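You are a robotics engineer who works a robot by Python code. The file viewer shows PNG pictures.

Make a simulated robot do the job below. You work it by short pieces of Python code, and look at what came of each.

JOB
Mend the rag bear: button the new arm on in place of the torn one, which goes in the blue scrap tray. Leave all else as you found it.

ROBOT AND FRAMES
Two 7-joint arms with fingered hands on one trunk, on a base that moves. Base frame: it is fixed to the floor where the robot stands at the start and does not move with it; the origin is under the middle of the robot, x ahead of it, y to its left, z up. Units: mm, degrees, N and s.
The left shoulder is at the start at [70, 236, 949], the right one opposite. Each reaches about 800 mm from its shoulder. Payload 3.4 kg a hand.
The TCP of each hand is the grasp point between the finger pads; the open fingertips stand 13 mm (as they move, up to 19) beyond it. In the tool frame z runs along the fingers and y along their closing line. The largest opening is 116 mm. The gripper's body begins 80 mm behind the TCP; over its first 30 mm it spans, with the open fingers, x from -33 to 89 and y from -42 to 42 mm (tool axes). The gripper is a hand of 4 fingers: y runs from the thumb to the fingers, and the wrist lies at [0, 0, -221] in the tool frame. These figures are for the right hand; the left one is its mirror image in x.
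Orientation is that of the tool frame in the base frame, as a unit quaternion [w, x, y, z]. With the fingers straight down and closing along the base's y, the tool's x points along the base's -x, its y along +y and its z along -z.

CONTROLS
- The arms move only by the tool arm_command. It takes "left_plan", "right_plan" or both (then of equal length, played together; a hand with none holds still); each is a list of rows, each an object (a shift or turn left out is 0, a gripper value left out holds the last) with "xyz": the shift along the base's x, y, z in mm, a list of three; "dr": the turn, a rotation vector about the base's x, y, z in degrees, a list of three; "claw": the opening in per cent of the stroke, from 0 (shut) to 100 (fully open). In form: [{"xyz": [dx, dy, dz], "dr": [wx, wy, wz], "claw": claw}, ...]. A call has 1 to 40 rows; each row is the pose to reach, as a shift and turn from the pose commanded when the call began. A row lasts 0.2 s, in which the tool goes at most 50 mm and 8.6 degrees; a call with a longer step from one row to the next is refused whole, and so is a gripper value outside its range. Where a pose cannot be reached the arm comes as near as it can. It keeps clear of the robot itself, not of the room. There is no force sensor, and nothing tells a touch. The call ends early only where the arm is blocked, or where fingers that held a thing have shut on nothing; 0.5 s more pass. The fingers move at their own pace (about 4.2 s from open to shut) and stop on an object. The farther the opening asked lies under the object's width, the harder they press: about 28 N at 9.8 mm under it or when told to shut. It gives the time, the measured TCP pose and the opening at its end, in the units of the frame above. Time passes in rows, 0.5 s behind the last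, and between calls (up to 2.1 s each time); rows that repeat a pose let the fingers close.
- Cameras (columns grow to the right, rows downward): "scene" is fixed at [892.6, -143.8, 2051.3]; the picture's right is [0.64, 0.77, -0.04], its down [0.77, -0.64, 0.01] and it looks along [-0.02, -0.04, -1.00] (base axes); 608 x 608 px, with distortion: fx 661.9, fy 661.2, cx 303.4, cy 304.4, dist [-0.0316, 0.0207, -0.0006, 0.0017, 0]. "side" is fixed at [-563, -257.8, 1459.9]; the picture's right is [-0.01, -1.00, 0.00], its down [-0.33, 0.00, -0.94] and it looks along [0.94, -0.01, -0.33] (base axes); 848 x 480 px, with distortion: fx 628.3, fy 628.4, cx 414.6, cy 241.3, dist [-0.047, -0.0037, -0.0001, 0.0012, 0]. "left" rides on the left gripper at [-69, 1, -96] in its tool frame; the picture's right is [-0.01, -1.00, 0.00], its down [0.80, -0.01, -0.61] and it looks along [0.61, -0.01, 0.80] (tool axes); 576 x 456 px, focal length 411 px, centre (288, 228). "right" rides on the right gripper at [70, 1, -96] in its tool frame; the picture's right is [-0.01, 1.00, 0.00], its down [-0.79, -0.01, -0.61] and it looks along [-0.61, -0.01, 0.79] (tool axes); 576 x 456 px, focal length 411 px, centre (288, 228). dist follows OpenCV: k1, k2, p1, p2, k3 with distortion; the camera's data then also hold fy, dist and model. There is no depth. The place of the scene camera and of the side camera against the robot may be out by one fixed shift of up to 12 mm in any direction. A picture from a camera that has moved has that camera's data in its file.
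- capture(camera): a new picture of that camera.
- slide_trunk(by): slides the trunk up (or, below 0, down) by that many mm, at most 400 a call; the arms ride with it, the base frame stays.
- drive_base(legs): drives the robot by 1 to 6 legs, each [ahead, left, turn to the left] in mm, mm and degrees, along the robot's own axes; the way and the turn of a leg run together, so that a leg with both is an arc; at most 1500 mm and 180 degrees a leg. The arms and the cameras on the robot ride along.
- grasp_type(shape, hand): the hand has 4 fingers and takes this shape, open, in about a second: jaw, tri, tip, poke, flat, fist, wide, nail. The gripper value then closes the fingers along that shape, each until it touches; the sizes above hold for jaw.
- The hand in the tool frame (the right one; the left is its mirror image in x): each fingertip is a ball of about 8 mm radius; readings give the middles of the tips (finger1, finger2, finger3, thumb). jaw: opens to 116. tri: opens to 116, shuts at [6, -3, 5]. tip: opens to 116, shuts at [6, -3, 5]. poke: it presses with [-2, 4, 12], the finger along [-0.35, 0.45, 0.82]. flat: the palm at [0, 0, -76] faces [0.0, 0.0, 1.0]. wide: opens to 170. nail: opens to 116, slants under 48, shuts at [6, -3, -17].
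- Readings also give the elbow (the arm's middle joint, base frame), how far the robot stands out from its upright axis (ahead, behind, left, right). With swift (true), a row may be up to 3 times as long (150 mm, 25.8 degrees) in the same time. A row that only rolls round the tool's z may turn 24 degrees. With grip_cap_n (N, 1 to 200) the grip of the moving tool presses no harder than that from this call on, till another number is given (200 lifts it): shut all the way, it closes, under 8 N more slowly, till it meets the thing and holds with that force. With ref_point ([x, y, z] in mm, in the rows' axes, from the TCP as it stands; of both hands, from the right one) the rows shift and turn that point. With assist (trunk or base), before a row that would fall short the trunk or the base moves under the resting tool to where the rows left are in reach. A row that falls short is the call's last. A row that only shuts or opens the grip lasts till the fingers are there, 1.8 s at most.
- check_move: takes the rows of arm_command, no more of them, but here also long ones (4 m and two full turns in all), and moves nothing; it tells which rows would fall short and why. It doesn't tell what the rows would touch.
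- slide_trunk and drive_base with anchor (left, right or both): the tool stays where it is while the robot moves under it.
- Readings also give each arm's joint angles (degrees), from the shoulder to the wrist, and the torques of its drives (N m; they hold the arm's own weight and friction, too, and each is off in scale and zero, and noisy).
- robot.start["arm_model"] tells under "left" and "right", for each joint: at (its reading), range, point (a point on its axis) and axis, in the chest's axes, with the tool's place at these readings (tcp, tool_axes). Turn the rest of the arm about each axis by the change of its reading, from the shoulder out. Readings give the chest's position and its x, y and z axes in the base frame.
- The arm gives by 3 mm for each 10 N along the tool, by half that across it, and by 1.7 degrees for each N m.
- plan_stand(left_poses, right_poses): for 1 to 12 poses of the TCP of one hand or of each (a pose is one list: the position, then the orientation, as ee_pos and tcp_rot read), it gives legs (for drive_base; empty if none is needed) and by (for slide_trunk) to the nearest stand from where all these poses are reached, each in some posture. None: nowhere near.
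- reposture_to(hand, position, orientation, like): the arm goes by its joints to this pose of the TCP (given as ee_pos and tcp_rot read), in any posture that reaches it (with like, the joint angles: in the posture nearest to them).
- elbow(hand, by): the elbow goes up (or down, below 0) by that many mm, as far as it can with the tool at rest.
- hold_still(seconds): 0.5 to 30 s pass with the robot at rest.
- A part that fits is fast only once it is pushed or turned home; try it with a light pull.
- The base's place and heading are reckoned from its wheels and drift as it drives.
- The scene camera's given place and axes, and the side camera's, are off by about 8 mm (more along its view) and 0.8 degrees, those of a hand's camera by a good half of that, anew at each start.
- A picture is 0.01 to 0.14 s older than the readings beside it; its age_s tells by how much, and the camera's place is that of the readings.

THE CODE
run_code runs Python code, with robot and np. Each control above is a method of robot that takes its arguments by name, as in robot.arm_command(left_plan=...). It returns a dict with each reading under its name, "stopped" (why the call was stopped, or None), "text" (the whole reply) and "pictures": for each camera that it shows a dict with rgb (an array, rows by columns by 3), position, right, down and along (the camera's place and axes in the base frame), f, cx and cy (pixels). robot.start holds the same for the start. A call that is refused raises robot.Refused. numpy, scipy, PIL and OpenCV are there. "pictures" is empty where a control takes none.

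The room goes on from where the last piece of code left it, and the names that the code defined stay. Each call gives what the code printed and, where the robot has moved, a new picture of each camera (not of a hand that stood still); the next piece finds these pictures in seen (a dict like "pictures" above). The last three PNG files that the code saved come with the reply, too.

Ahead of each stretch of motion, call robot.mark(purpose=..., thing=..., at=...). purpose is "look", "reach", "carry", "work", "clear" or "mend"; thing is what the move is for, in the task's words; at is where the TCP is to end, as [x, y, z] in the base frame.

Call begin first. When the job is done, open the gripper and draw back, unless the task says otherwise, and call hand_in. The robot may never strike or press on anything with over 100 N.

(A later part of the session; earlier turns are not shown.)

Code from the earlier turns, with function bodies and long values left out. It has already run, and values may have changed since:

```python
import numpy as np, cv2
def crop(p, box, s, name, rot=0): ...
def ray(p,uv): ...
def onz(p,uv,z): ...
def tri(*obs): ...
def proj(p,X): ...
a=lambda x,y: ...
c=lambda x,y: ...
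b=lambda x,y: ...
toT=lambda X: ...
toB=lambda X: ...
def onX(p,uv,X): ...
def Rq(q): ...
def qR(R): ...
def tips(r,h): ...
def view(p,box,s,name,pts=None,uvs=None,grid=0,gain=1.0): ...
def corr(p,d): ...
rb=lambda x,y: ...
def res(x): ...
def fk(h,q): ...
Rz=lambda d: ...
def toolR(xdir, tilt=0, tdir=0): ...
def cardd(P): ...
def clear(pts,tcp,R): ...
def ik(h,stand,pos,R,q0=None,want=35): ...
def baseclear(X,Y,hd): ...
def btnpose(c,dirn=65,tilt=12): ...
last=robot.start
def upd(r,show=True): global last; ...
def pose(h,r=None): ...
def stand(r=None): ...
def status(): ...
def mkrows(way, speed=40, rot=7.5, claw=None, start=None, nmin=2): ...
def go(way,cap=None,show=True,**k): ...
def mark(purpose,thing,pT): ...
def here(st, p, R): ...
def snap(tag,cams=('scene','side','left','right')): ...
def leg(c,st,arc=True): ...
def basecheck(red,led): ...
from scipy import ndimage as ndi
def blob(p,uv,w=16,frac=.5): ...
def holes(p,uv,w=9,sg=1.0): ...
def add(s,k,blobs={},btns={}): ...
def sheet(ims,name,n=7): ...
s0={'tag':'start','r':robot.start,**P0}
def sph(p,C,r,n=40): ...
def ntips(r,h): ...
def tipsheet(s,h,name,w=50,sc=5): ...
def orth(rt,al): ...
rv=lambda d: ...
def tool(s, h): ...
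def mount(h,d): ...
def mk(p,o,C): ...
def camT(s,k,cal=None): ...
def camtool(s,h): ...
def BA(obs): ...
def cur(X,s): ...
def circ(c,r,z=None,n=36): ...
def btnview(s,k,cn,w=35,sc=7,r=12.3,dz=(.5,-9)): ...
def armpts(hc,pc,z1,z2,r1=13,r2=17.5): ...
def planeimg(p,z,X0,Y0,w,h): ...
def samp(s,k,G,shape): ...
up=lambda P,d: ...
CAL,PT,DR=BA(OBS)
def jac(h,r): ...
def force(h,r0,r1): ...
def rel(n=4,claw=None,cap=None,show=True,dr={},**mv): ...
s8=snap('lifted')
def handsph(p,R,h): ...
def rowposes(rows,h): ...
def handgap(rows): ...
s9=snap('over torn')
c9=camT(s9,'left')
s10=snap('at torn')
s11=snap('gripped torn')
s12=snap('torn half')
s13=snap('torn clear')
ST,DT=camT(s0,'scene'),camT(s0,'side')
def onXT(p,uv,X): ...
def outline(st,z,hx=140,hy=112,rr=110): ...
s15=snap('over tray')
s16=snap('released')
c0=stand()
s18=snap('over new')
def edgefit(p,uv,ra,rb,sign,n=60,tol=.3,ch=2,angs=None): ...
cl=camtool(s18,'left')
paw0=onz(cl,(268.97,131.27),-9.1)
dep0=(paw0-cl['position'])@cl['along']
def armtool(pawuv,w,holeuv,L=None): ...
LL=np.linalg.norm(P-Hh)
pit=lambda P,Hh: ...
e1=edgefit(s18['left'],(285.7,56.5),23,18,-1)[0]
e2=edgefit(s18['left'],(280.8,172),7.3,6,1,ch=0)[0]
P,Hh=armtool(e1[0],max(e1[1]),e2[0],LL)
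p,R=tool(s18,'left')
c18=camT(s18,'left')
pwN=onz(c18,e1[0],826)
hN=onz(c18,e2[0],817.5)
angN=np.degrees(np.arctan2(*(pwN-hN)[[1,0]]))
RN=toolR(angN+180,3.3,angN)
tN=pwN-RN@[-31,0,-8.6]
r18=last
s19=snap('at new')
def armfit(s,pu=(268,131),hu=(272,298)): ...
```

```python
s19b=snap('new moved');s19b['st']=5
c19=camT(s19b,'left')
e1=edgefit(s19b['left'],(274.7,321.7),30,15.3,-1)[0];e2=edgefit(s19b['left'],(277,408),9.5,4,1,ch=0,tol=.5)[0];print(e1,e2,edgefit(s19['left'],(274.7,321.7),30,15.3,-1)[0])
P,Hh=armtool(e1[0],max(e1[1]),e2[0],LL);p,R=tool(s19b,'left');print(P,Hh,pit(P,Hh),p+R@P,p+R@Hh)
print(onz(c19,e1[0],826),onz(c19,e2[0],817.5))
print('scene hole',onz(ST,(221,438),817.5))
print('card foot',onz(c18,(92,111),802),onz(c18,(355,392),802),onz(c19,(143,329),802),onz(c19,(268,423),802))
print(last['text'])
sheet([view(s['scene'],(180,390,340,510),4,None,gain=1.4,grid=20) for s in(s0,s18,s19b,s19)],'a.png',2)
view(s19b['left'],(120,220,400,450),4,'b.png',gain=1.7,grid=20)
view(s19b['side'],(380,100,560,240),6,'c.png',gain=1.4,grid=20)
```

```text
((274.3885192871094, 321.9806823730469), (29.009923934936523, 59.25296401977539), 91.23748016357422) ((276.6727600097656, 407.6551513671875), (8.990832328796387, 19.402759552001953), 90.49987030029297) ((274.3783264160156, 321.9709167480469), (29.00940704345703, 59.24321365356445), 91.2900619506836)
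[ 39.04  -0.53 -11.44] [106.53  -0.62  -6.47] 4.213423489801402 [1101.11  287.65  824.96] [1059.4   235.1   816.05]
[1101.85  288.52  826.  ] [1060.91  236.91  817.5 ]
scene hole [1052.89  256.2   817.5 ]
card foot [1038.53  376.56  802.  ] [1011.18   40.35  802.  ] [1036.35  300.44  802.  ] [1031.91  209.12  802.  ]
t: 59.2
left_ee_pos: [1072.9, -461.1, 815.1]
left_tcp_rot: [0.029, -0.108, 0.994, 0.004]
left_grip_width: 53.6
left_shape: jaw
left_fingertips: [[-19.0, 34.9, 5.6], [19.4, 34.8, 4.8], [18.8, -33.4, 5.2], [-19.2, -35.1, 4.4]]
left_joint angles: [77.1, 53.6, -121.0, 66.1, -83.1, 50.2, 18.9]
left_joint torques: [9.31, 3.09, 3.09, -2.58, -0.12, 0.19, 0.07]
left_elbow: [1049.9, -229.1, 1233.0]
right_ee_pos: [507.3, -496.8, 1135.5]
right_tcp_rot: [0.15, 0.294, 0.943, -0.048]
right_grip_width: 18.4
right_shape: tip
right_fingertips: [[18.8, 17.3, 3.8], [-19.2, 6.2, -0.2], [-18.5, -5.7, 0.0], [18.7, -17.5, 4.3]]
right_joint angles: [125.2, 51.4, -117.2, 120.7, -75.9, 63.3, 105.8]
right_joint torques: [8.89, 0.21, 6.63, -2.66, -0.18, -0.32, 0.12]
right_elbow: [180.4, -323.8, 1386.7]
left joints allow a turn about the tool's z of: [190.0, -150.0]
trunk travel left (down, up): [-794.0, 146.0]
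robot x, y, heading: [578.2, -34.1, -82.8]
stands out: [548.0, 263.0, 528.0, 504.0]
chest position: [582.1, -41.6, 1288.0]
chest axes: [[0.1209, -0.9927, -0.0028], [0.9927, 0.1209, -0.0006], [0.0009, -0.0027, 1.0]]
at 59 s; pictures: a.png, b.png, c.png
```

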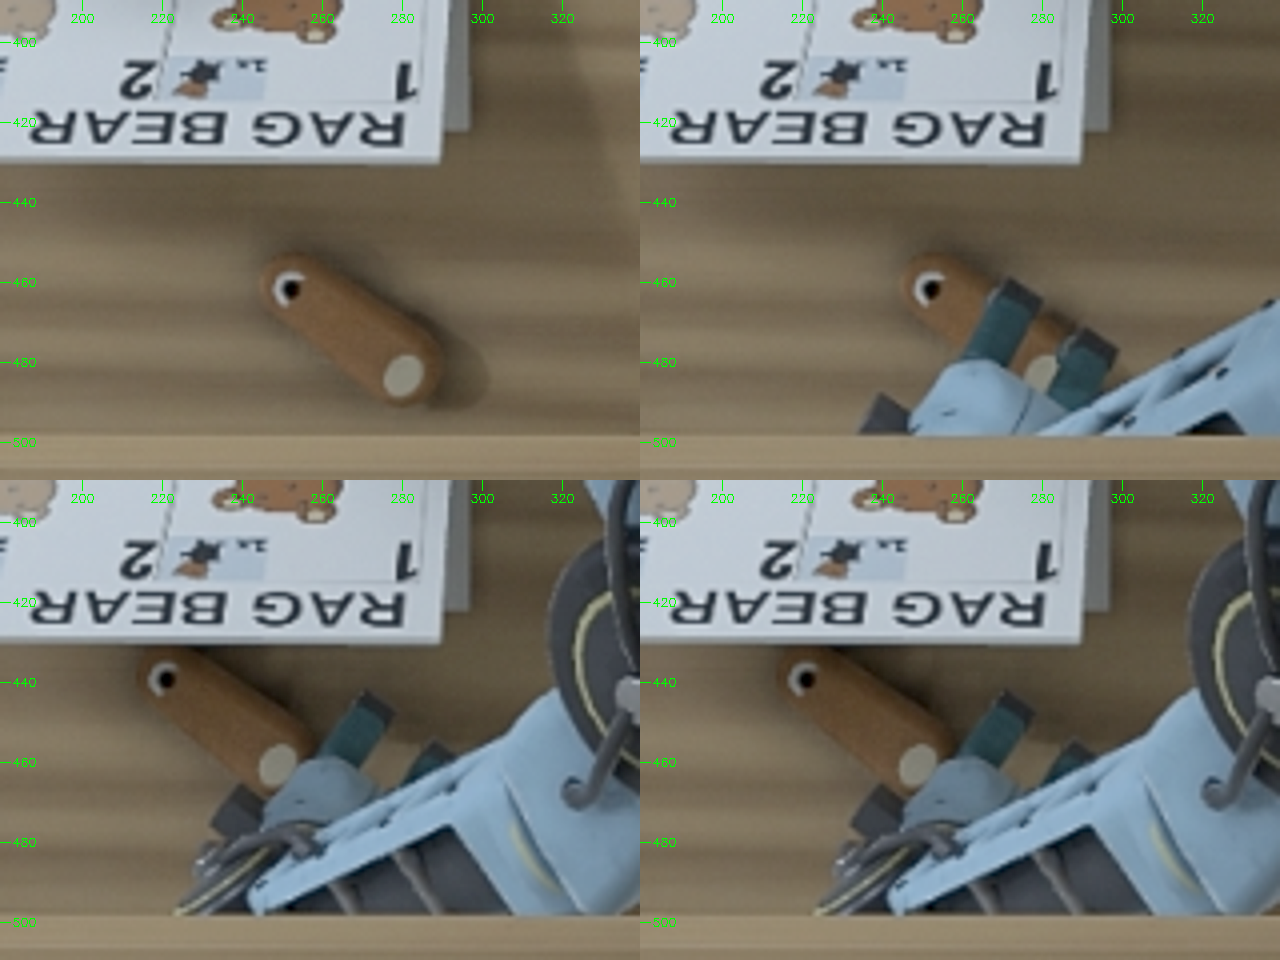

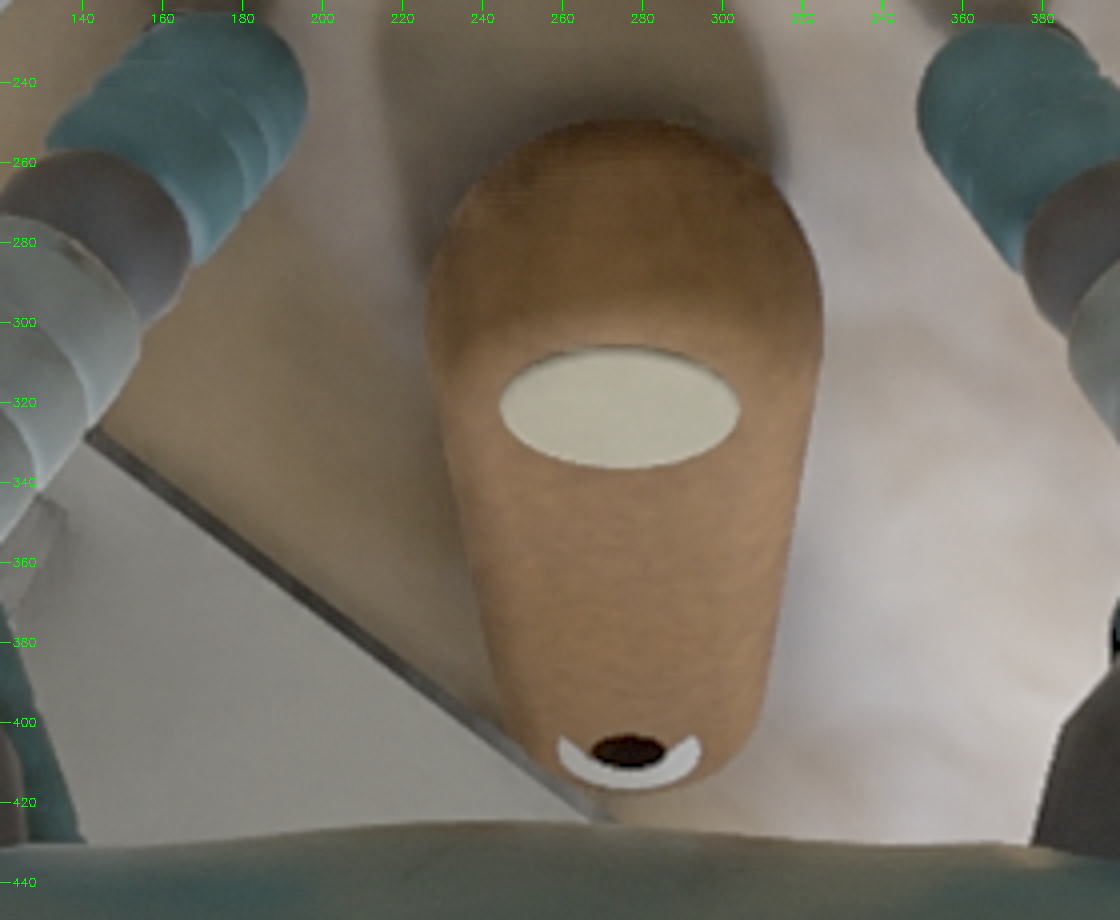

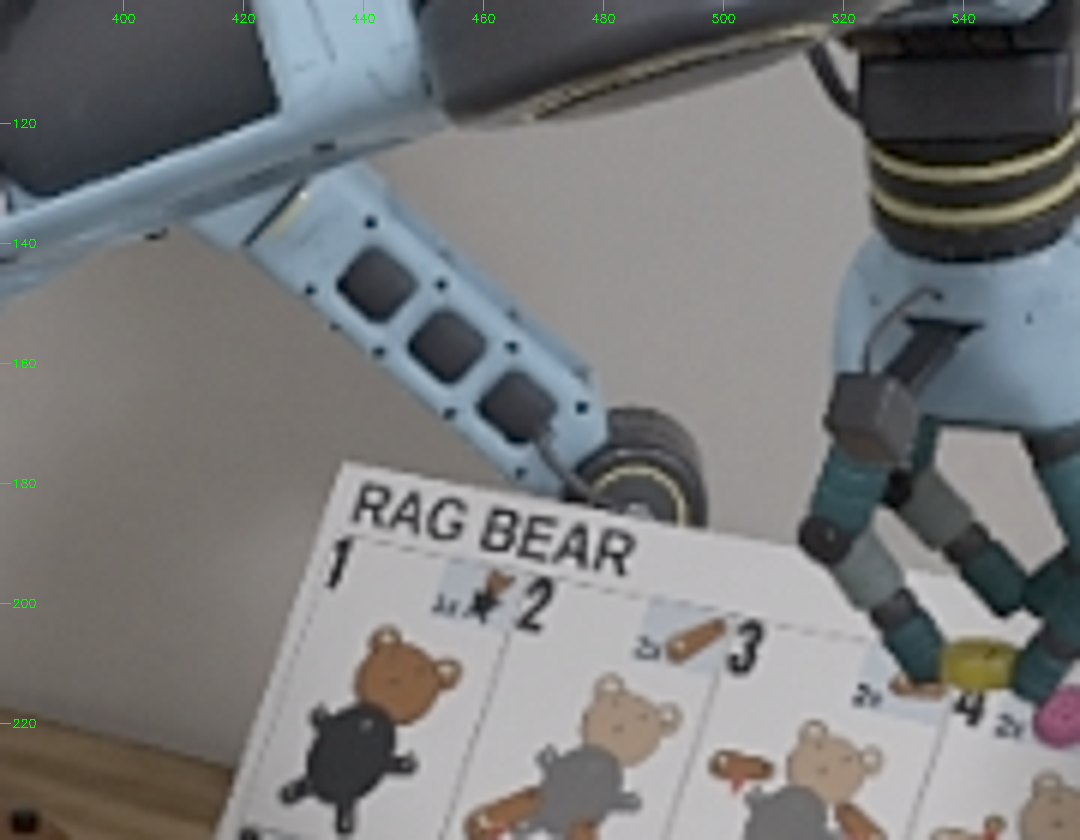

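```python
pwN2=np.array([1101.4,288.0,825.6]);off=np.array([8.5,-19.5,0])
def fore(r=None,q=None):
    st=stand(r);q=(r or last)['left_joint angles'] if q is None else q
    pts=fk('left',q)[2]@Rz(st[2]).T+[st[0],st[1],st[3]]-off
    return cardd(pts[3]+np.linspace(0,1,60)[:,None]*(pts[5]-pts[3])).min(),cardd(pts[5:6])[0]
print('now',fore(),fk('left',last['left_joint angles'])[0]@Rz(stand()[2]).T+stand()[[0,1,3]])
for tl_ in (3.3,0,-2):
    RN=toolR(angN+180,tl_,angN);tN=pwN2-toolR(angN+180,3.3,angN)@[-31,0,-13.3]-RN@[0,0,4.5]
    o=ik('left',stand(),tN,RN,last['left_joint angles'],want=-100);print(tl_,tN,o,fore(q=o['q']))
```

```text
now (np.float64(78.06708946145226), np.float64(116.11216765684063)) [1117.76  326.72  819.24]
3.3 [1082.48  264.16  815.03] {'err': 0.0, 'q': array([  78.,   46., -122.,   68.,  -86.,   51.,   29.]), 'elbow': array([ 950.,  454., 1230.]), 'sh': array([ 682.,  462., 1288.]), 'cl': array([ 15., 452., 170.])} (np.float64(56.72689713104126), np.float64(82.76211521594614))
0 [1082.64  264.36  815.04] {'err': 0.0, 'q': array([  77.,   47., -120.,   67.,  -82.,   50.,   24.]), 'elbow': array([ 950.,  461., 1228.]), 'sh': array([ 682.,  462., 1288.]), 'cl': array([ 20., 452., 172.])} (np.float64(61.49845356996426), np.float64(89.48763489612556))
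-2 [1082.73  264.48  815.03] {'err': 0.0, 'q': array([  76.,   48., -119.,   66.,  -80.,   50.,   22.]), 'elbow': array([ 950.,  465., 1226.]), 'sh': array([ 682.,  462., 1288.]), 'cl': array([ 23., 449., 173.])} (np.float64(63.82460221660642), np.float64(96.22206710227114))
at 59 s; pictures: none, as the robot has not moved
```

```python
RN=toolR(angN+180,2,angN);tN=np.array([1082.6,264.3,815.4])
mark('reach','new arm',tN)
p,R=tool(s19b,'left');r19=last
go({'left':[((p+tN)/2+[0,0,3],RN),(tN,RN)]},speed=14,start={'left':(np.array([1126.0,319.1,815.7]),R)})
s20=snap('at new2');s20['st']=5
print(force('left',r19,last),tool(s20,'left')[0],fore());armfit(s20)
sheet([view(s['left'],(160,80,390,340),3,None,gain=1.4,grid=20) for s in(s10,s20)],'a.png',2)
```

```text
t 60.8 stand [ 470.22  338.19  -43.7  1287.9 ]
  left [1083.   265.   816.2] xdir -128.4 z [ 0.02  0.03 -1.  ] w 53.6 elbow [ 956.  463. 1235.] q [  80.   49. -124.   72.  -86.   50.   30.]
  right [ 706.8  -65.9 1135.4] xdir -175.5 z [ 0.31  0.02 -0.95] w 18.4 elbow [ 342. -139. 1388.] q [ 125.   51. -117.  121.  -76.   64.  106.]
[ 0.72 -2.87 -1.99] [1083.51  264.41  815.73] (np.float64(56.89713552522199), np.float64(76.9820668035785))
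[268.9  139.    57.82  82.3   91.36] [273.   299.37  15.26  25.45  89.56] [-29.56   0.07  -8.95] [37.77  0.21 -2.07] 5.837613978939905
at 61 s; pictures: scene, left, side, a.png
```

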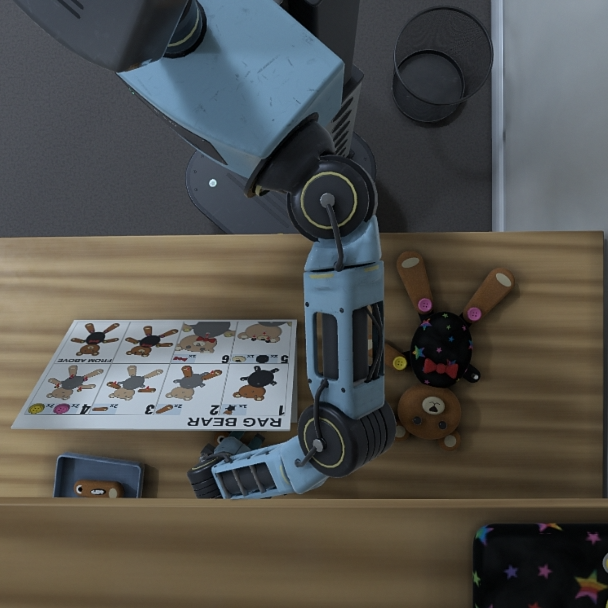

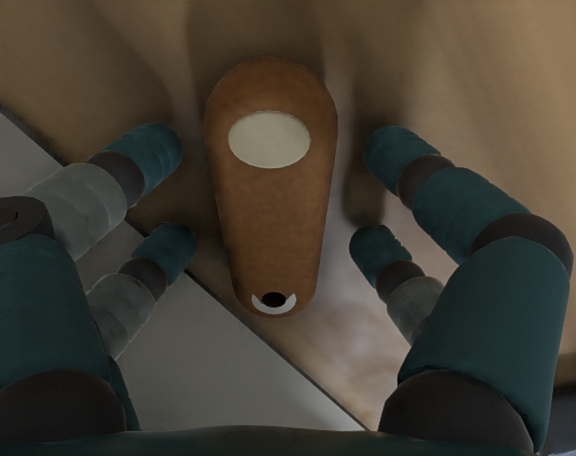

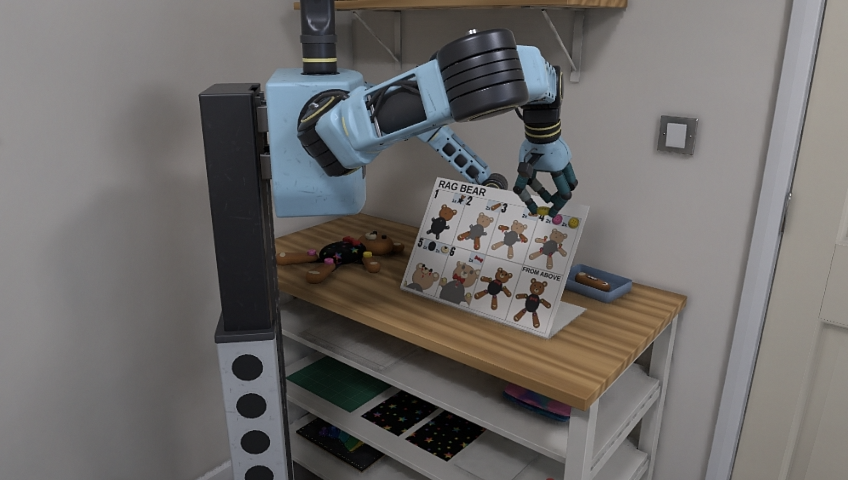

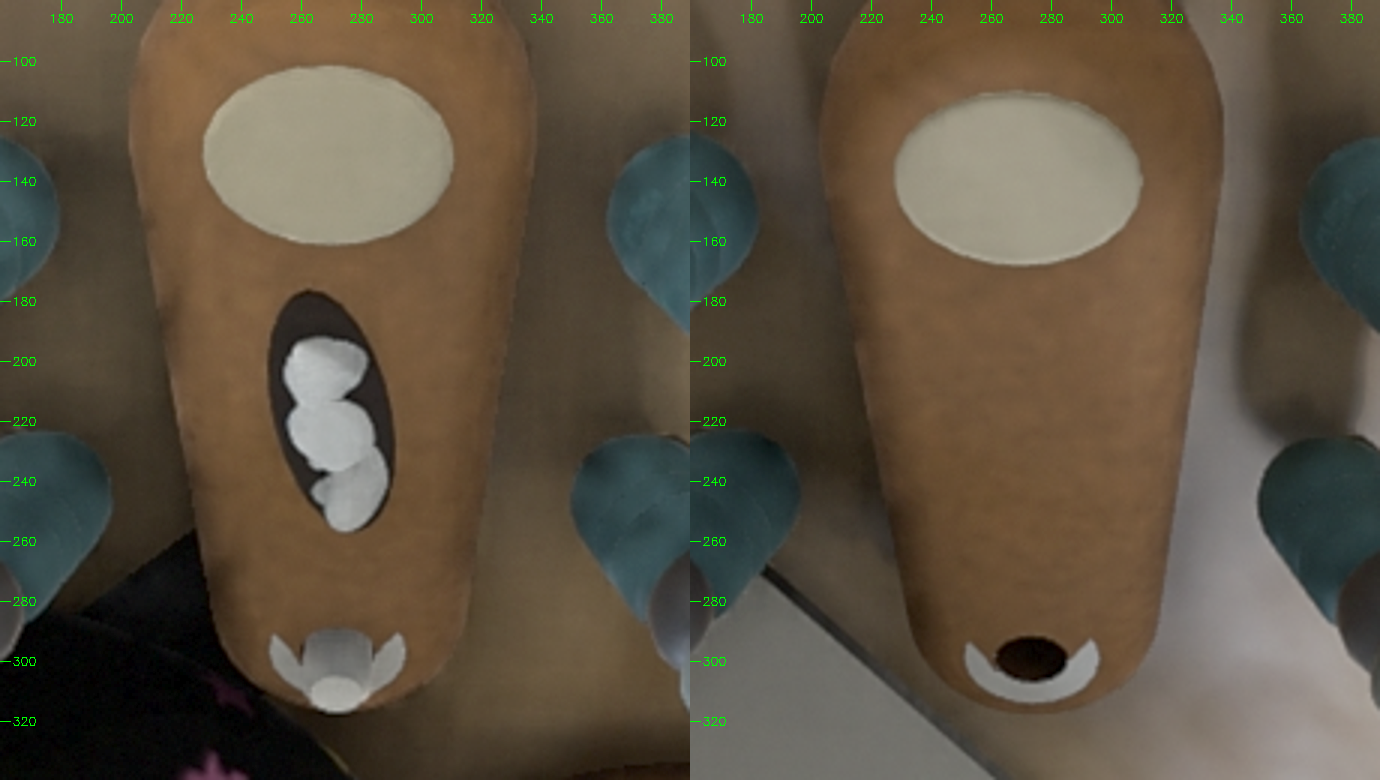

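```python
upd(robot.arm_command(left_plan=[{'claw':20}]*2,grip_cap_n=20))
s21=snap('gripped new');s21['st']=5;armfit(s21,(267,139),(273,299));print(last['left_fingertips'])
assert 25<last['left_grip_width']<35
mark('carry','new arm',[945,757,860])
RC=toolR(252)
W=[(np.array([1088,270,850.]),RN),(np.array([1105,300,960.]),toolR(238)),(np.array([1085,320,1085.]),toolR(246)),(np.array([1010,330,1125.]),RC)]
rows=mkrows({'left':W},speed=32);q=last['left_joint angles']
for P_ in rowposes(rows,'left'):
    o=ik('left',stand(),*P_,q,want=-100);q=o['q'];A,ra=handsph(*P_,'left');A=np.vstack([A,P_[0]+P_[1]@[37,0,6],P_[0]+P_[1]@[-30,0,4]]);ra=np.r_[ra,16,18]
    print(P_[0].round(),o['elbow'],o['cl'],(cardd(A-off)-ra).min().round())
```

```text
t 62.0 stand [ 470.22  338.19  -43.7  1287.9 ]
  left [1083.   264.9  816. ] xdir -128.4 z [ 0.02  0.03 -1.  ] w 30.3 elbow [ 959.  461. 1236.] q [  80.   49. -124.   72.  -86.   50.   30.]
  right [ 706.9  -65.7 1135.4] xdir -175.5 z [ 0.31  0.02 -0.95] w 18.4 elbow [ 342. -139. 1388.] q [ 125.   51. -117.  121.  -76.   63.  106.]
[267.78 138.21  58.    83.42  91.85] [271.79 300.28  15.4   25.16  90.57] [-30.34   0.29 -10.11] [36.99  0.6  -3.21] 5.853687446465266
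[[-18.5, 22.2, 4.4], [19.3, 21.2, 3.8], [19.5, -21.2, 4.8], [-19.5, -21.9, 4.0]]
[1085.  267.  829.] [ 952.  463. 1240.] [ 26. 451. 161.] 31.0
[1088.  270.  848.] [ 954.  472. 1250.] [ 38. 442. 152.] 34.0
[1092.  275.  871.] [ 955.  485. 1262.] [ 54. 429. 140.] 45.0
[1098.  283.  898.] [ 954.  500. 1274.] [ 64. 414. 128.] 57.0
[1104.  293.  927.] [ 951.  518. 1285.] [ 63. 396. 118.] 60.0
[1105.  300.  958.] [ 947.  534. 1295.] [ 60. 380. 108.] 58.0
[1102.  304.  993.] [ 943.  548. 1303.] [ 65. 366. 100.] 47.0
[1097.  308. 1030.] [ 938.  561. 1311.] [ 82. 353.  93.] 38.0
[1092.  314. 1062.] [ 933.  572. 1317.] [101. 342.  89.] 44.0
[1085.  320. 1085.] [ 928.  581. 1319.] [114. 333.  88.] 49.0
[1070.  325. 1102.] [ 923.  592. 1318.] [119. 322.  89.] 45.0
[1047.  327. 1113.] [ 917.  602. 1316.] [120. 312.  77.] 43.0
[1026.  329. 1121.] [ 912.  610. 1313.] [121. 304.  70.] 45.0
[1010.  330. 1125.] [ 909.  615. 1311.] [122. 299.  65.] 46.0
at 62 s; pictures: scene, left, side
```

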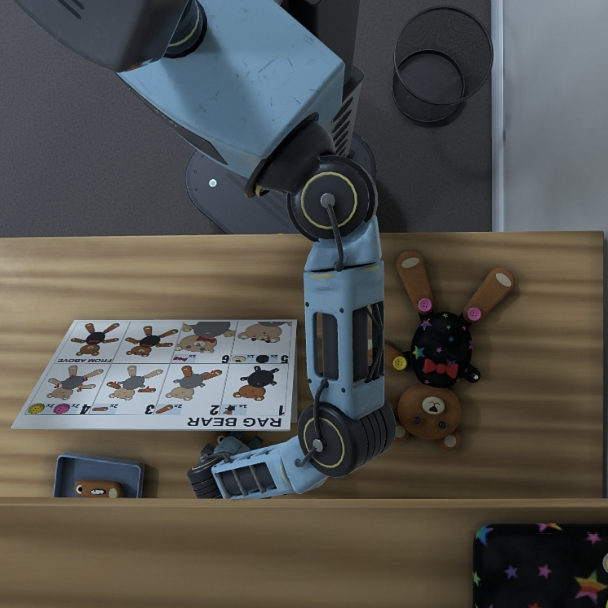

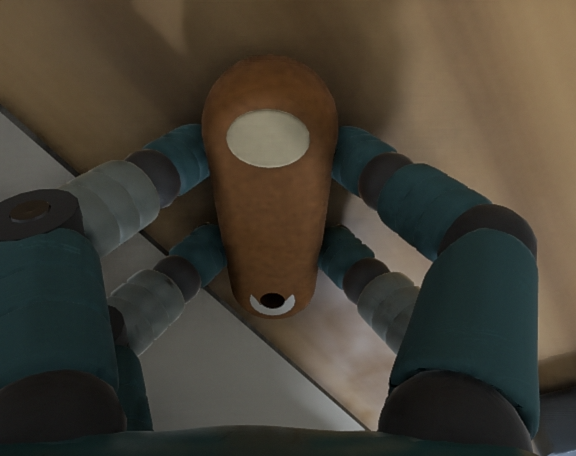

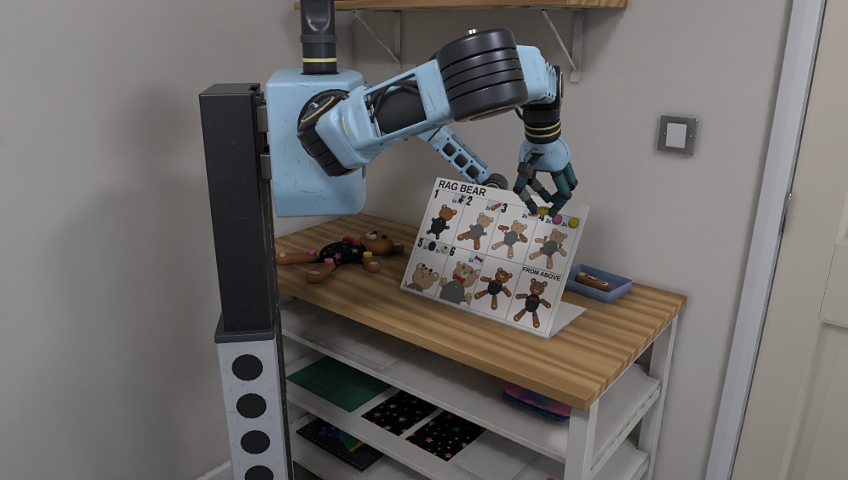

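```python
go({'left':W},speed=32)
assert not last['stopped'] and last['left_grip_width']>25
upd(robot.drive_base(legs=[leg(stand(),(455,392,-18))]))
s22=snap('toward bear');s22['st']=6;armfit(s22,(267,139),(273,299))
print(holes(s22['right'],(287,176),18,2))
```

```text
t 65.4 stand [ 470.22  338.19  -43.7  1287.2 ]
  left [1010.2  330.3 1125.4] xdir -108.2 z [ 0. -0. -1.] w 30.3 elbow [ 912.  618. 1304.] q [ 118.   85. -108.  118.  -83.   97.   59.]
  right [ 707.1  -65.7 1135.3] xdir -175.5 z [ 0.31  0.02 -0.95] w 18.5 elbow [ 344. -137. 1385.] q [ 125.   51. -117.  120.  -76.   63.  106.]
t 67.9 stand [ 458.92  389.19  -18.   1288.2 ]
  left [ 942.4  620.2 1125.8] xdir -82.1 z [-0. -0. -1.] w 30.3 elbow [ 727.  835. 1305.] q [ 118.   85. -108.  118.  -83.   98.   59.]
  right [ 844.1  132.8 1136. ] xdir -149.5 z [ 0.27  0.16 -0.95] w 19.0 elbow [ 550.  -96. 1388.] q [ 125.   51. -117.  120.  -76.   63.  106.]
[267.25 137.91  58.7   83.37  92.67] [271.97 300.23  15.41  24.68  91.8 ] [-30.37   0.43 -10.01] [36.97  0.54 -3.2 ] 5.768547275996401
[[297.89 182.69]
 [279.68 185.28]
 [294.39 169.79]
 [275.37 172.66]]
at 68 s; pictures: scene, right, left, side
```

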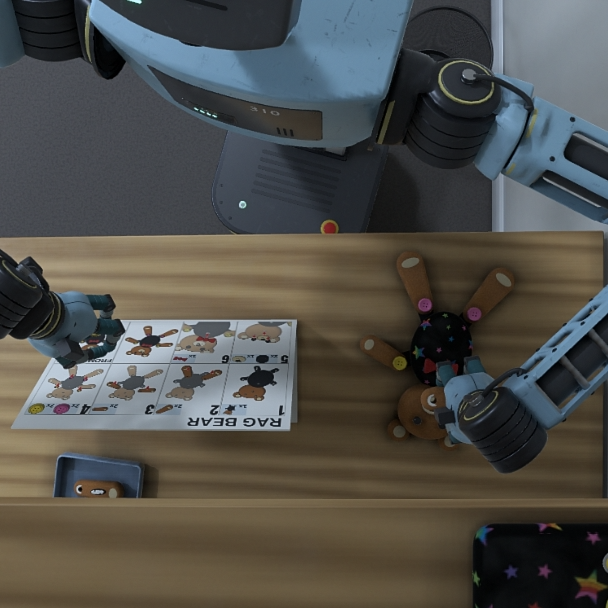

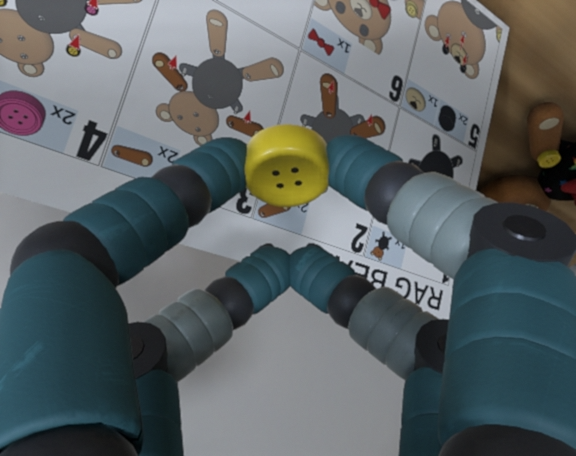

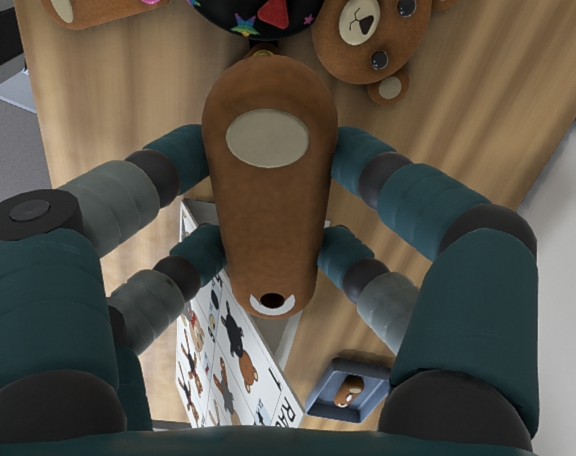

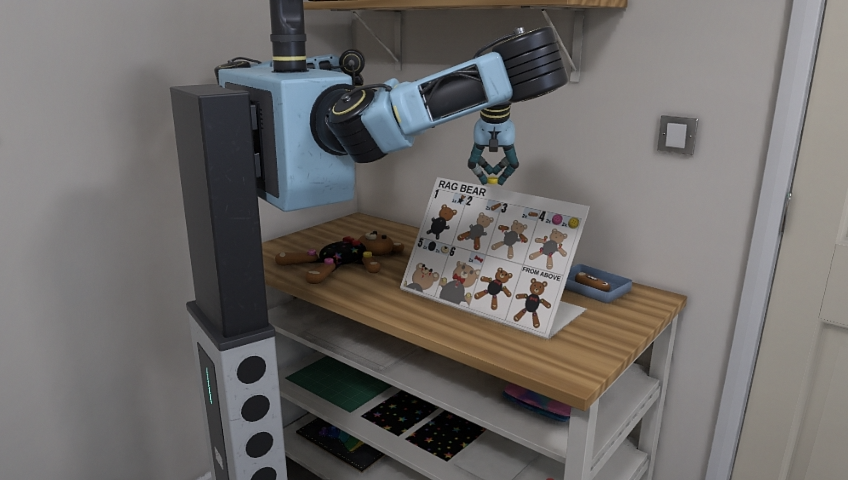

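```python
def truestand(red,led):
    A=onz(ST,red,PT['red'][2]);Bq=onz(ST,led,PT['led'][2]);d0=PT['red']-PT['led'];d1=A-Bq
    th=np.degrees(np.arctan2(d1[1],d1[0])-np.arctan2(d0[1],d0[0]))
    cc=(A+Bq)/2-Rz(th)@((PT['red']+PT['led'])/2-[1.89,-2.33,0]);return np.array([cc[0],cc[1],38.9+th])
print(truestand(blob(s22['scene'],(330,228),7),(242.3,204.2)),stand())
print(truestand(blob(s9['scene'],(387.5,188.5),7),(307,231.2)),stand(s9['r']))
c22=camT(s22,'left');print(onz(c22,(181,199),801),PT['cbl'])
def ride(P_,st):
    c=stand();M=Rz(st[2]-c[2]);return M@(P_[0]-[c[0],c[1],0])+[st[0],st[1],0],M@P_[1]
for hd in(10,14,18):
    A,ra=handsph(*pose('left'),'left');Bq,rb_=handsph(*ride(pose('right'),(455,420,hd)),'right');print(hd,(np.linalg.norm(A[:,None]-Bq,axis=2)-ra[:,None]-rb_).min())
```

```text
[443.54 386.87 -16.07] [ 458.92  389.19  -18.   1288.2 ]
[443.32 447.3   27.56] [ 451.94  455.03   26.8  1138.5 ]
[845.09 386.61 801.  ] [835.91 398.95 802.  ]
10 150.5298559386908
14 118.22500962831398
18 86.63207351811725
at 68 s; pictures: none, as the robot has not moved
```

```python
upd(robot.drive_base(legs=[leg(stand(),(458,420,14))],anchor='left'))
assert not last['stopped']
stA2=(458,446,25.7)
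el=ride((toT(last['left_elbow']),np.eye(3)),stA2)[0];print('elbow then',el,ride(pose('left'),stA2)[0],ride(pose('right'),stA2)[0])
assert el[1]<882
upd(robot.drive_base(legs=[leg(stand(),stA2)]))
assert not last['stopped'] and pose('right')[0][1]>505
upd(robot.slide_trunk(by=-150))
s23=snap('back at A');s23['st']=7;armfit(s23,(267,139),(273,299))
print(holes(s23['right'],(287,176),18,2))
```

```text
t 72.9 stand [ 458.26  421.25   14.1  1288.7 ]
  left [ 942.   619.9 1125.7] xdir -82.1 z [ 0. -0. -1.] w 30.3 elbow [ 696.  807. 1358.] q [ 106.   22. -102.   81.  -74.   86.   50.]
  right [ 921.7  405.8 1135.6] xdir -117.3 z [ 0.14  0.27 -0.95] w 18.6 elbow [ 791.   58. 1388.] q [ 125.   51. -117.  121.  -76.   63.  106.]
elbow then [ 612.85  871.7  1357.9 ] [ 891.91  737.88 1125.7 ] [ 915.1   524.03 1135.6 ]
t 74.6 stand [ 458.84  446.21   25.9  1288.6 ]
  left [ 891.4  739.9 1125.1] xdir -70.3 z [ 0.   -0.01 -1.  ] w 30.3 elbow [ 611.  870. 1359.] q [ 106.   22. -102.   81.  -74.   86.   50.]
  right [ 914.8  526.7 1135.5] xdir -105.6 z [ 0.09  0.3  -0.95] w 18.6 elbow [ 857.  159. 1384.] q [ 125.   51. -117.  121.  -76.   63.  106.]
t 76.9 stand [ 458.84  446.21   25.9  1140.1 ]
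  left [892.4 739.3 976.8] xdir -70.3 z [ 0.   -0.01 -1.  ] w 30.3 elbow [ 614.  871. 1208.] q [ 106.   22. -102.   81.  -74.   87.   50.]
  right [914.2 524.6 987.3] xdir -105.6 z [ 0.09  0.3  -0.95] w 18.6 elbow [ 860.  159. 1239.] q [ 125.   51. -117.  121.  -76.   63.  106.]
[267.5  137.83  59.    83.21  92.65] [271.95 300.23  15.34  25.04  91.01] [-30.3    0.37  -9.82] [37.05  0.55 -3.13] 5.671739792471175
[[279.15 184.53]
 [275.12 172.  ]
 [297.48 182.09]
 [294.24 169.32]]
at 77 s; pictures: scene, right, left, side
```

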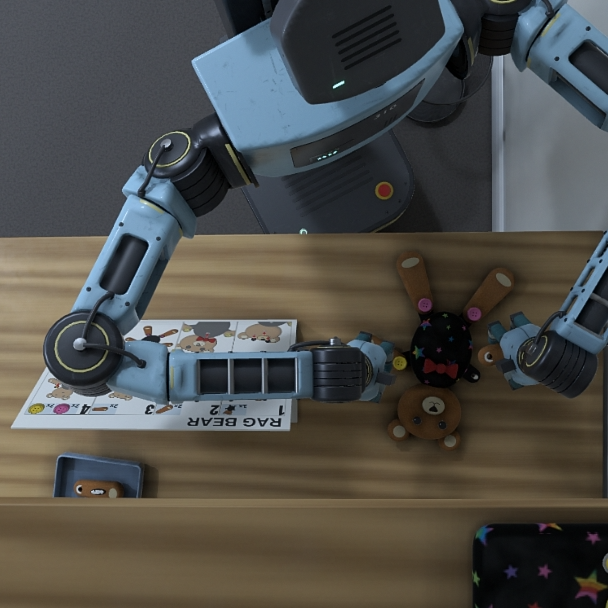

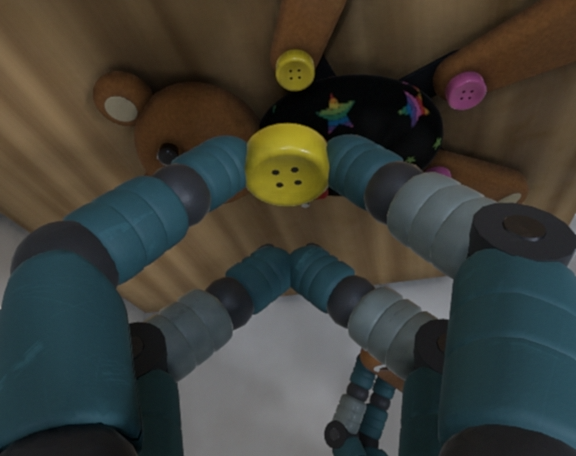

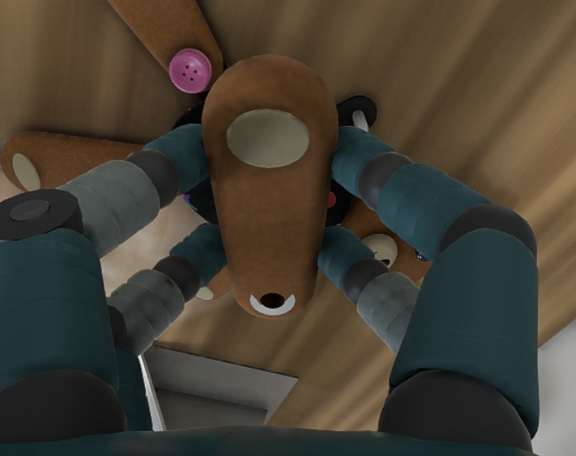

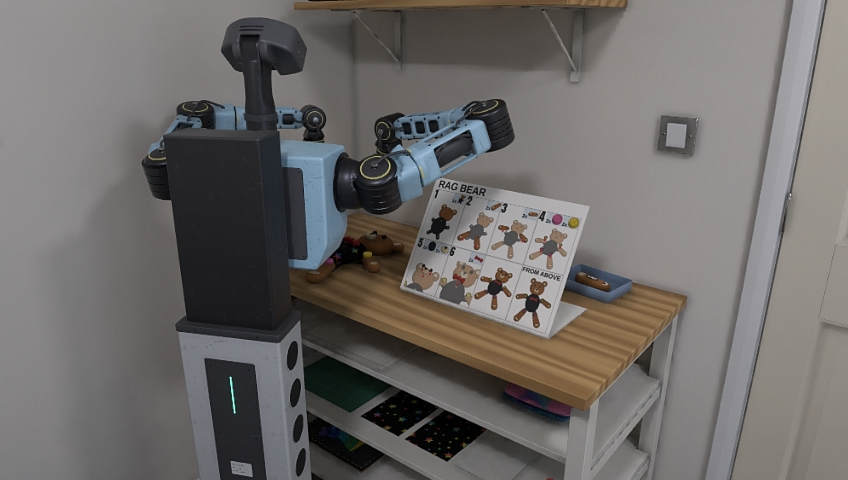

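```python
cL,cR=camT(s23,'left'),camT(s23,'right');cR9=camT(s9,'right')
m={'p2':onz(cL,holes(s23['left'],(189,72),9).mean(0),PT['p2'][2]),'yg':onz(cR,holes(s23['right'],(295,74),8).mean(0),PT['yg'][2]),'p1':onz(cR,holes(s23['right'],(467,95),8).mean(0),PT['p1'][2])}
for n in m:print(n,m[n],cur(PT[n],s9),m[n]-cur(PT[n],s9))
print(onz(cR9,holes(s9['right'],(280,58),8).mean(0),PT['yg'][2]),onz(cR9,holes(s9['right'],(458,82),8).mean(0),PT['p1'][2]))
view(cL,(320,80,400,150),10,'a.png',gain=1.5,grid=10)
view(cR,(270,170,350,230),10,'b.png',gain=1.5,grid=10)
sheet([view(s['left'],(90,190,430,435),2.2,None,gain=1.9,grid=20) for s in(s9,s13,s12,s11)],'c.png',2)
```

```text
p2 [841.78 717.64 831.08] [836.03 719.82 831.05] [ 5.76 -2.18  0.04]
yg [926.5  582.21 831.14] [922.26 584.11 831.11] [ 4.24 -1.9   0.04]
p1 [821.34 630.7  830.16] [817.9  631.81 830.13] [ 3.44 -1.11  0.03]
[921.17 584.33 831.14] [816.47 632.38 830.16]
at 77 s; pictures: a.png, b.png, c.png
```

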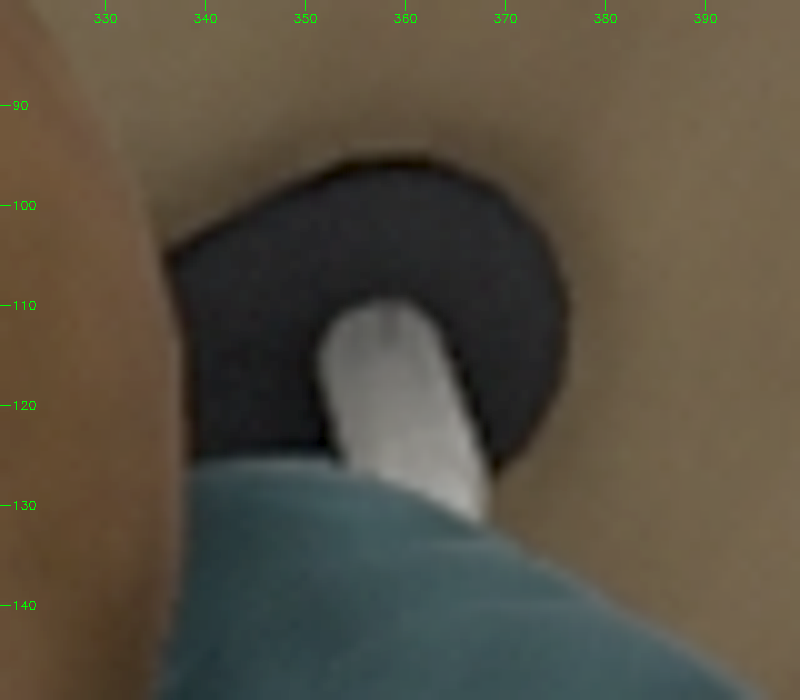

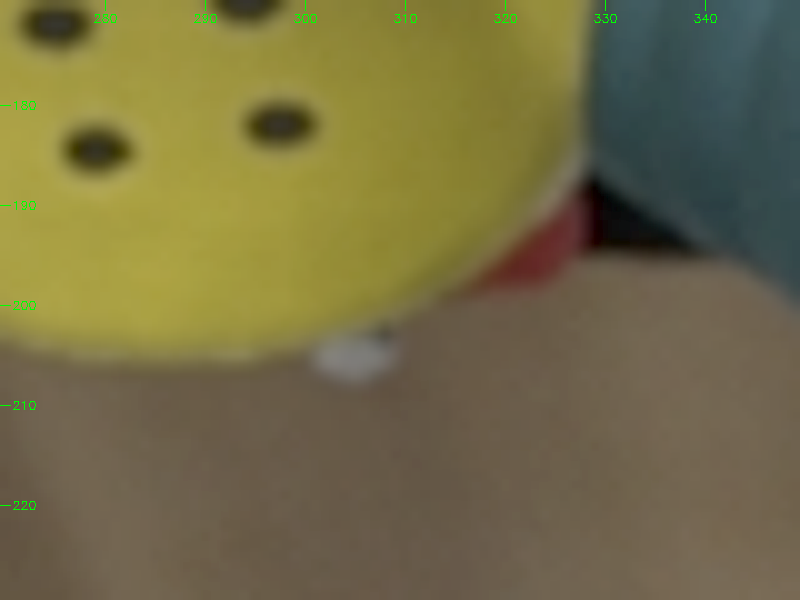

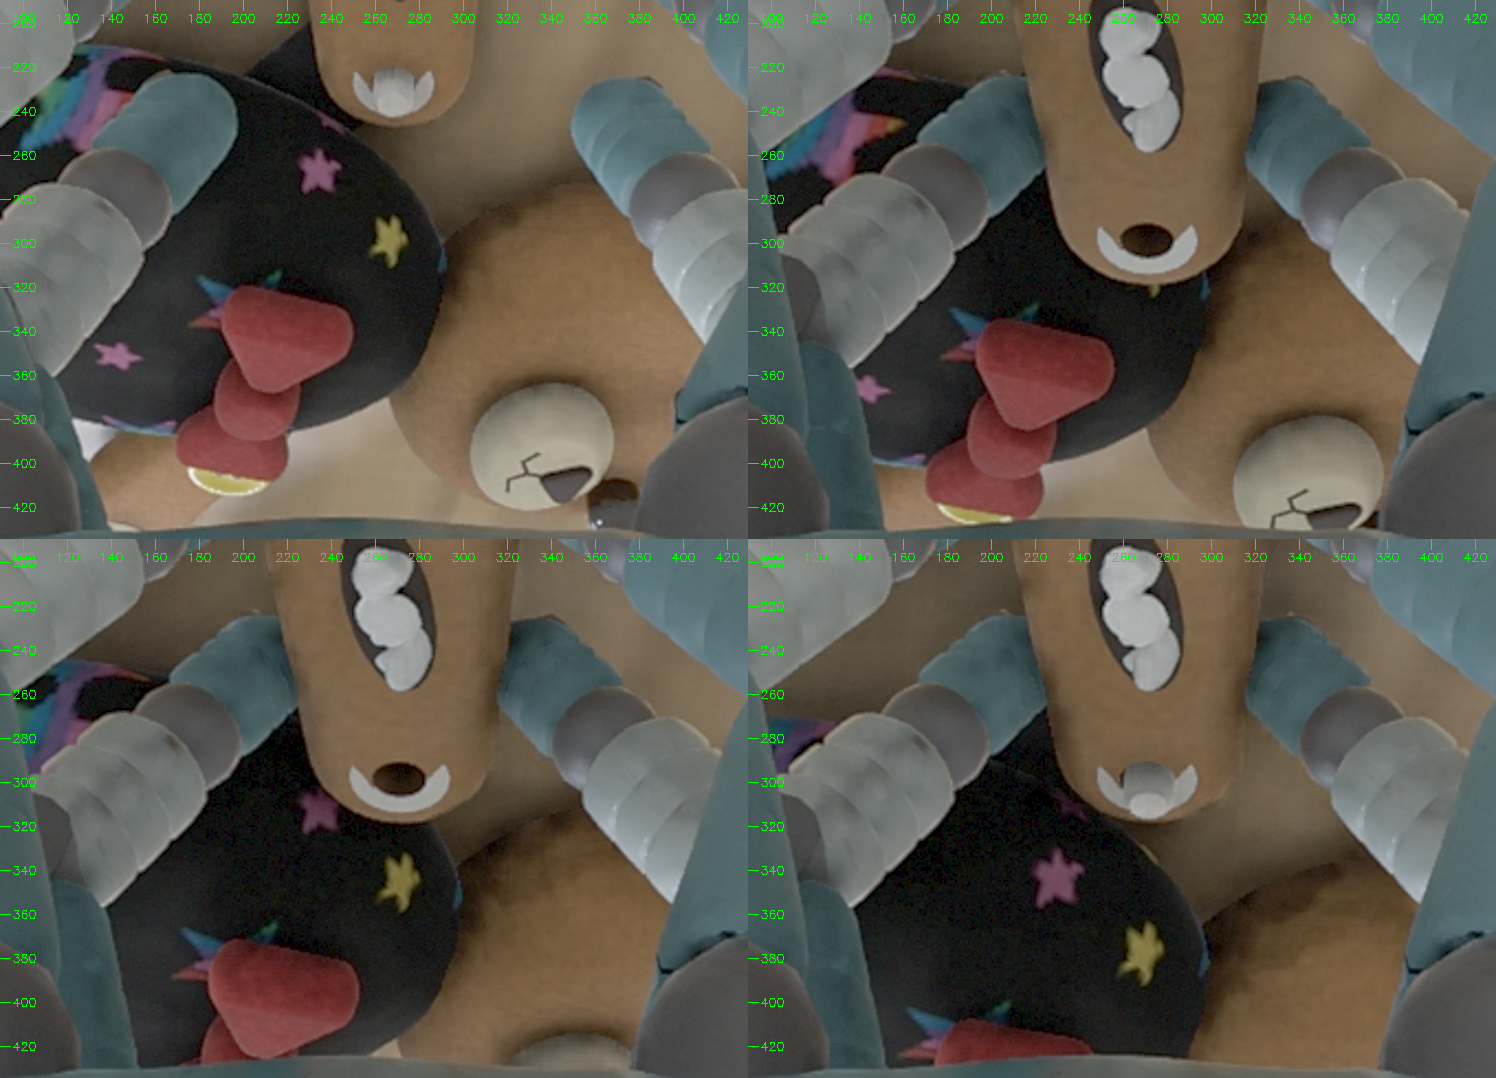

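```python
print(onz(cL,(357.7,115.3),803),onz(cR,(304.8,205.5),827))
post2=np.array([956.3,719.5,827])
RI=toolR(278.7,-.5,98.7);Ht=np.array([37.0,.55,-3.2])
tH=np.r_[post2[:2],853.]-RI@Ht;print(tH)
mark('carry','new arm',tH)
go({'left':[(tH+[-8,0,45],RI),(tH,RI)]},speed=20,start={'left':tool(s23,'left')})
s24=snap('over post');s24['st']=7;armfit(s24,(267,139),(273,299));print(tool(s24,'left')[0])
sheet([view(s['left'],(90,190,430,435),2.2,None,gain=1.9,grid=20) for s in(s13,s24)],'a.png',2)
view(s24['right'],(270,170,370,260),10,'b.png',gain=1.5,grid=10)
```

```text
[956.86 718.62 803.  ] [955.65 721.36 827.  ]
[951.25 756.13 849.48]
t 79.7 stand [ 458.84  446.21   25.9  1140.2 ]
  left [950.7 757.6 846.9] xdir -81.2 z [ 0.   -0.01 -1.  ] w 30.9 elbow [ 657.  825. 1134.] q [  90.   10. -106.   55.  -80.   77.   27.]
  right [915.7 525.5 985.7] xdir -105.6 z [ 0.09  0.3  -0.95] w 18.6 elbow [ 860.  159. 1239.] q [ 125.   51. -117.  121.  -76.   63.  106.]
[267.74 137.83  58.91  83.53  92.69] [271.81 300.22  15.34  25.42  90.92] [-30.47   0.3  -10.18] [36.86  0.59 -3.3 ] 5.830985495805317
[951.08 757.62 847.6 ]
at 80 s; pictures: scene, left, side, a.png, b.png
```

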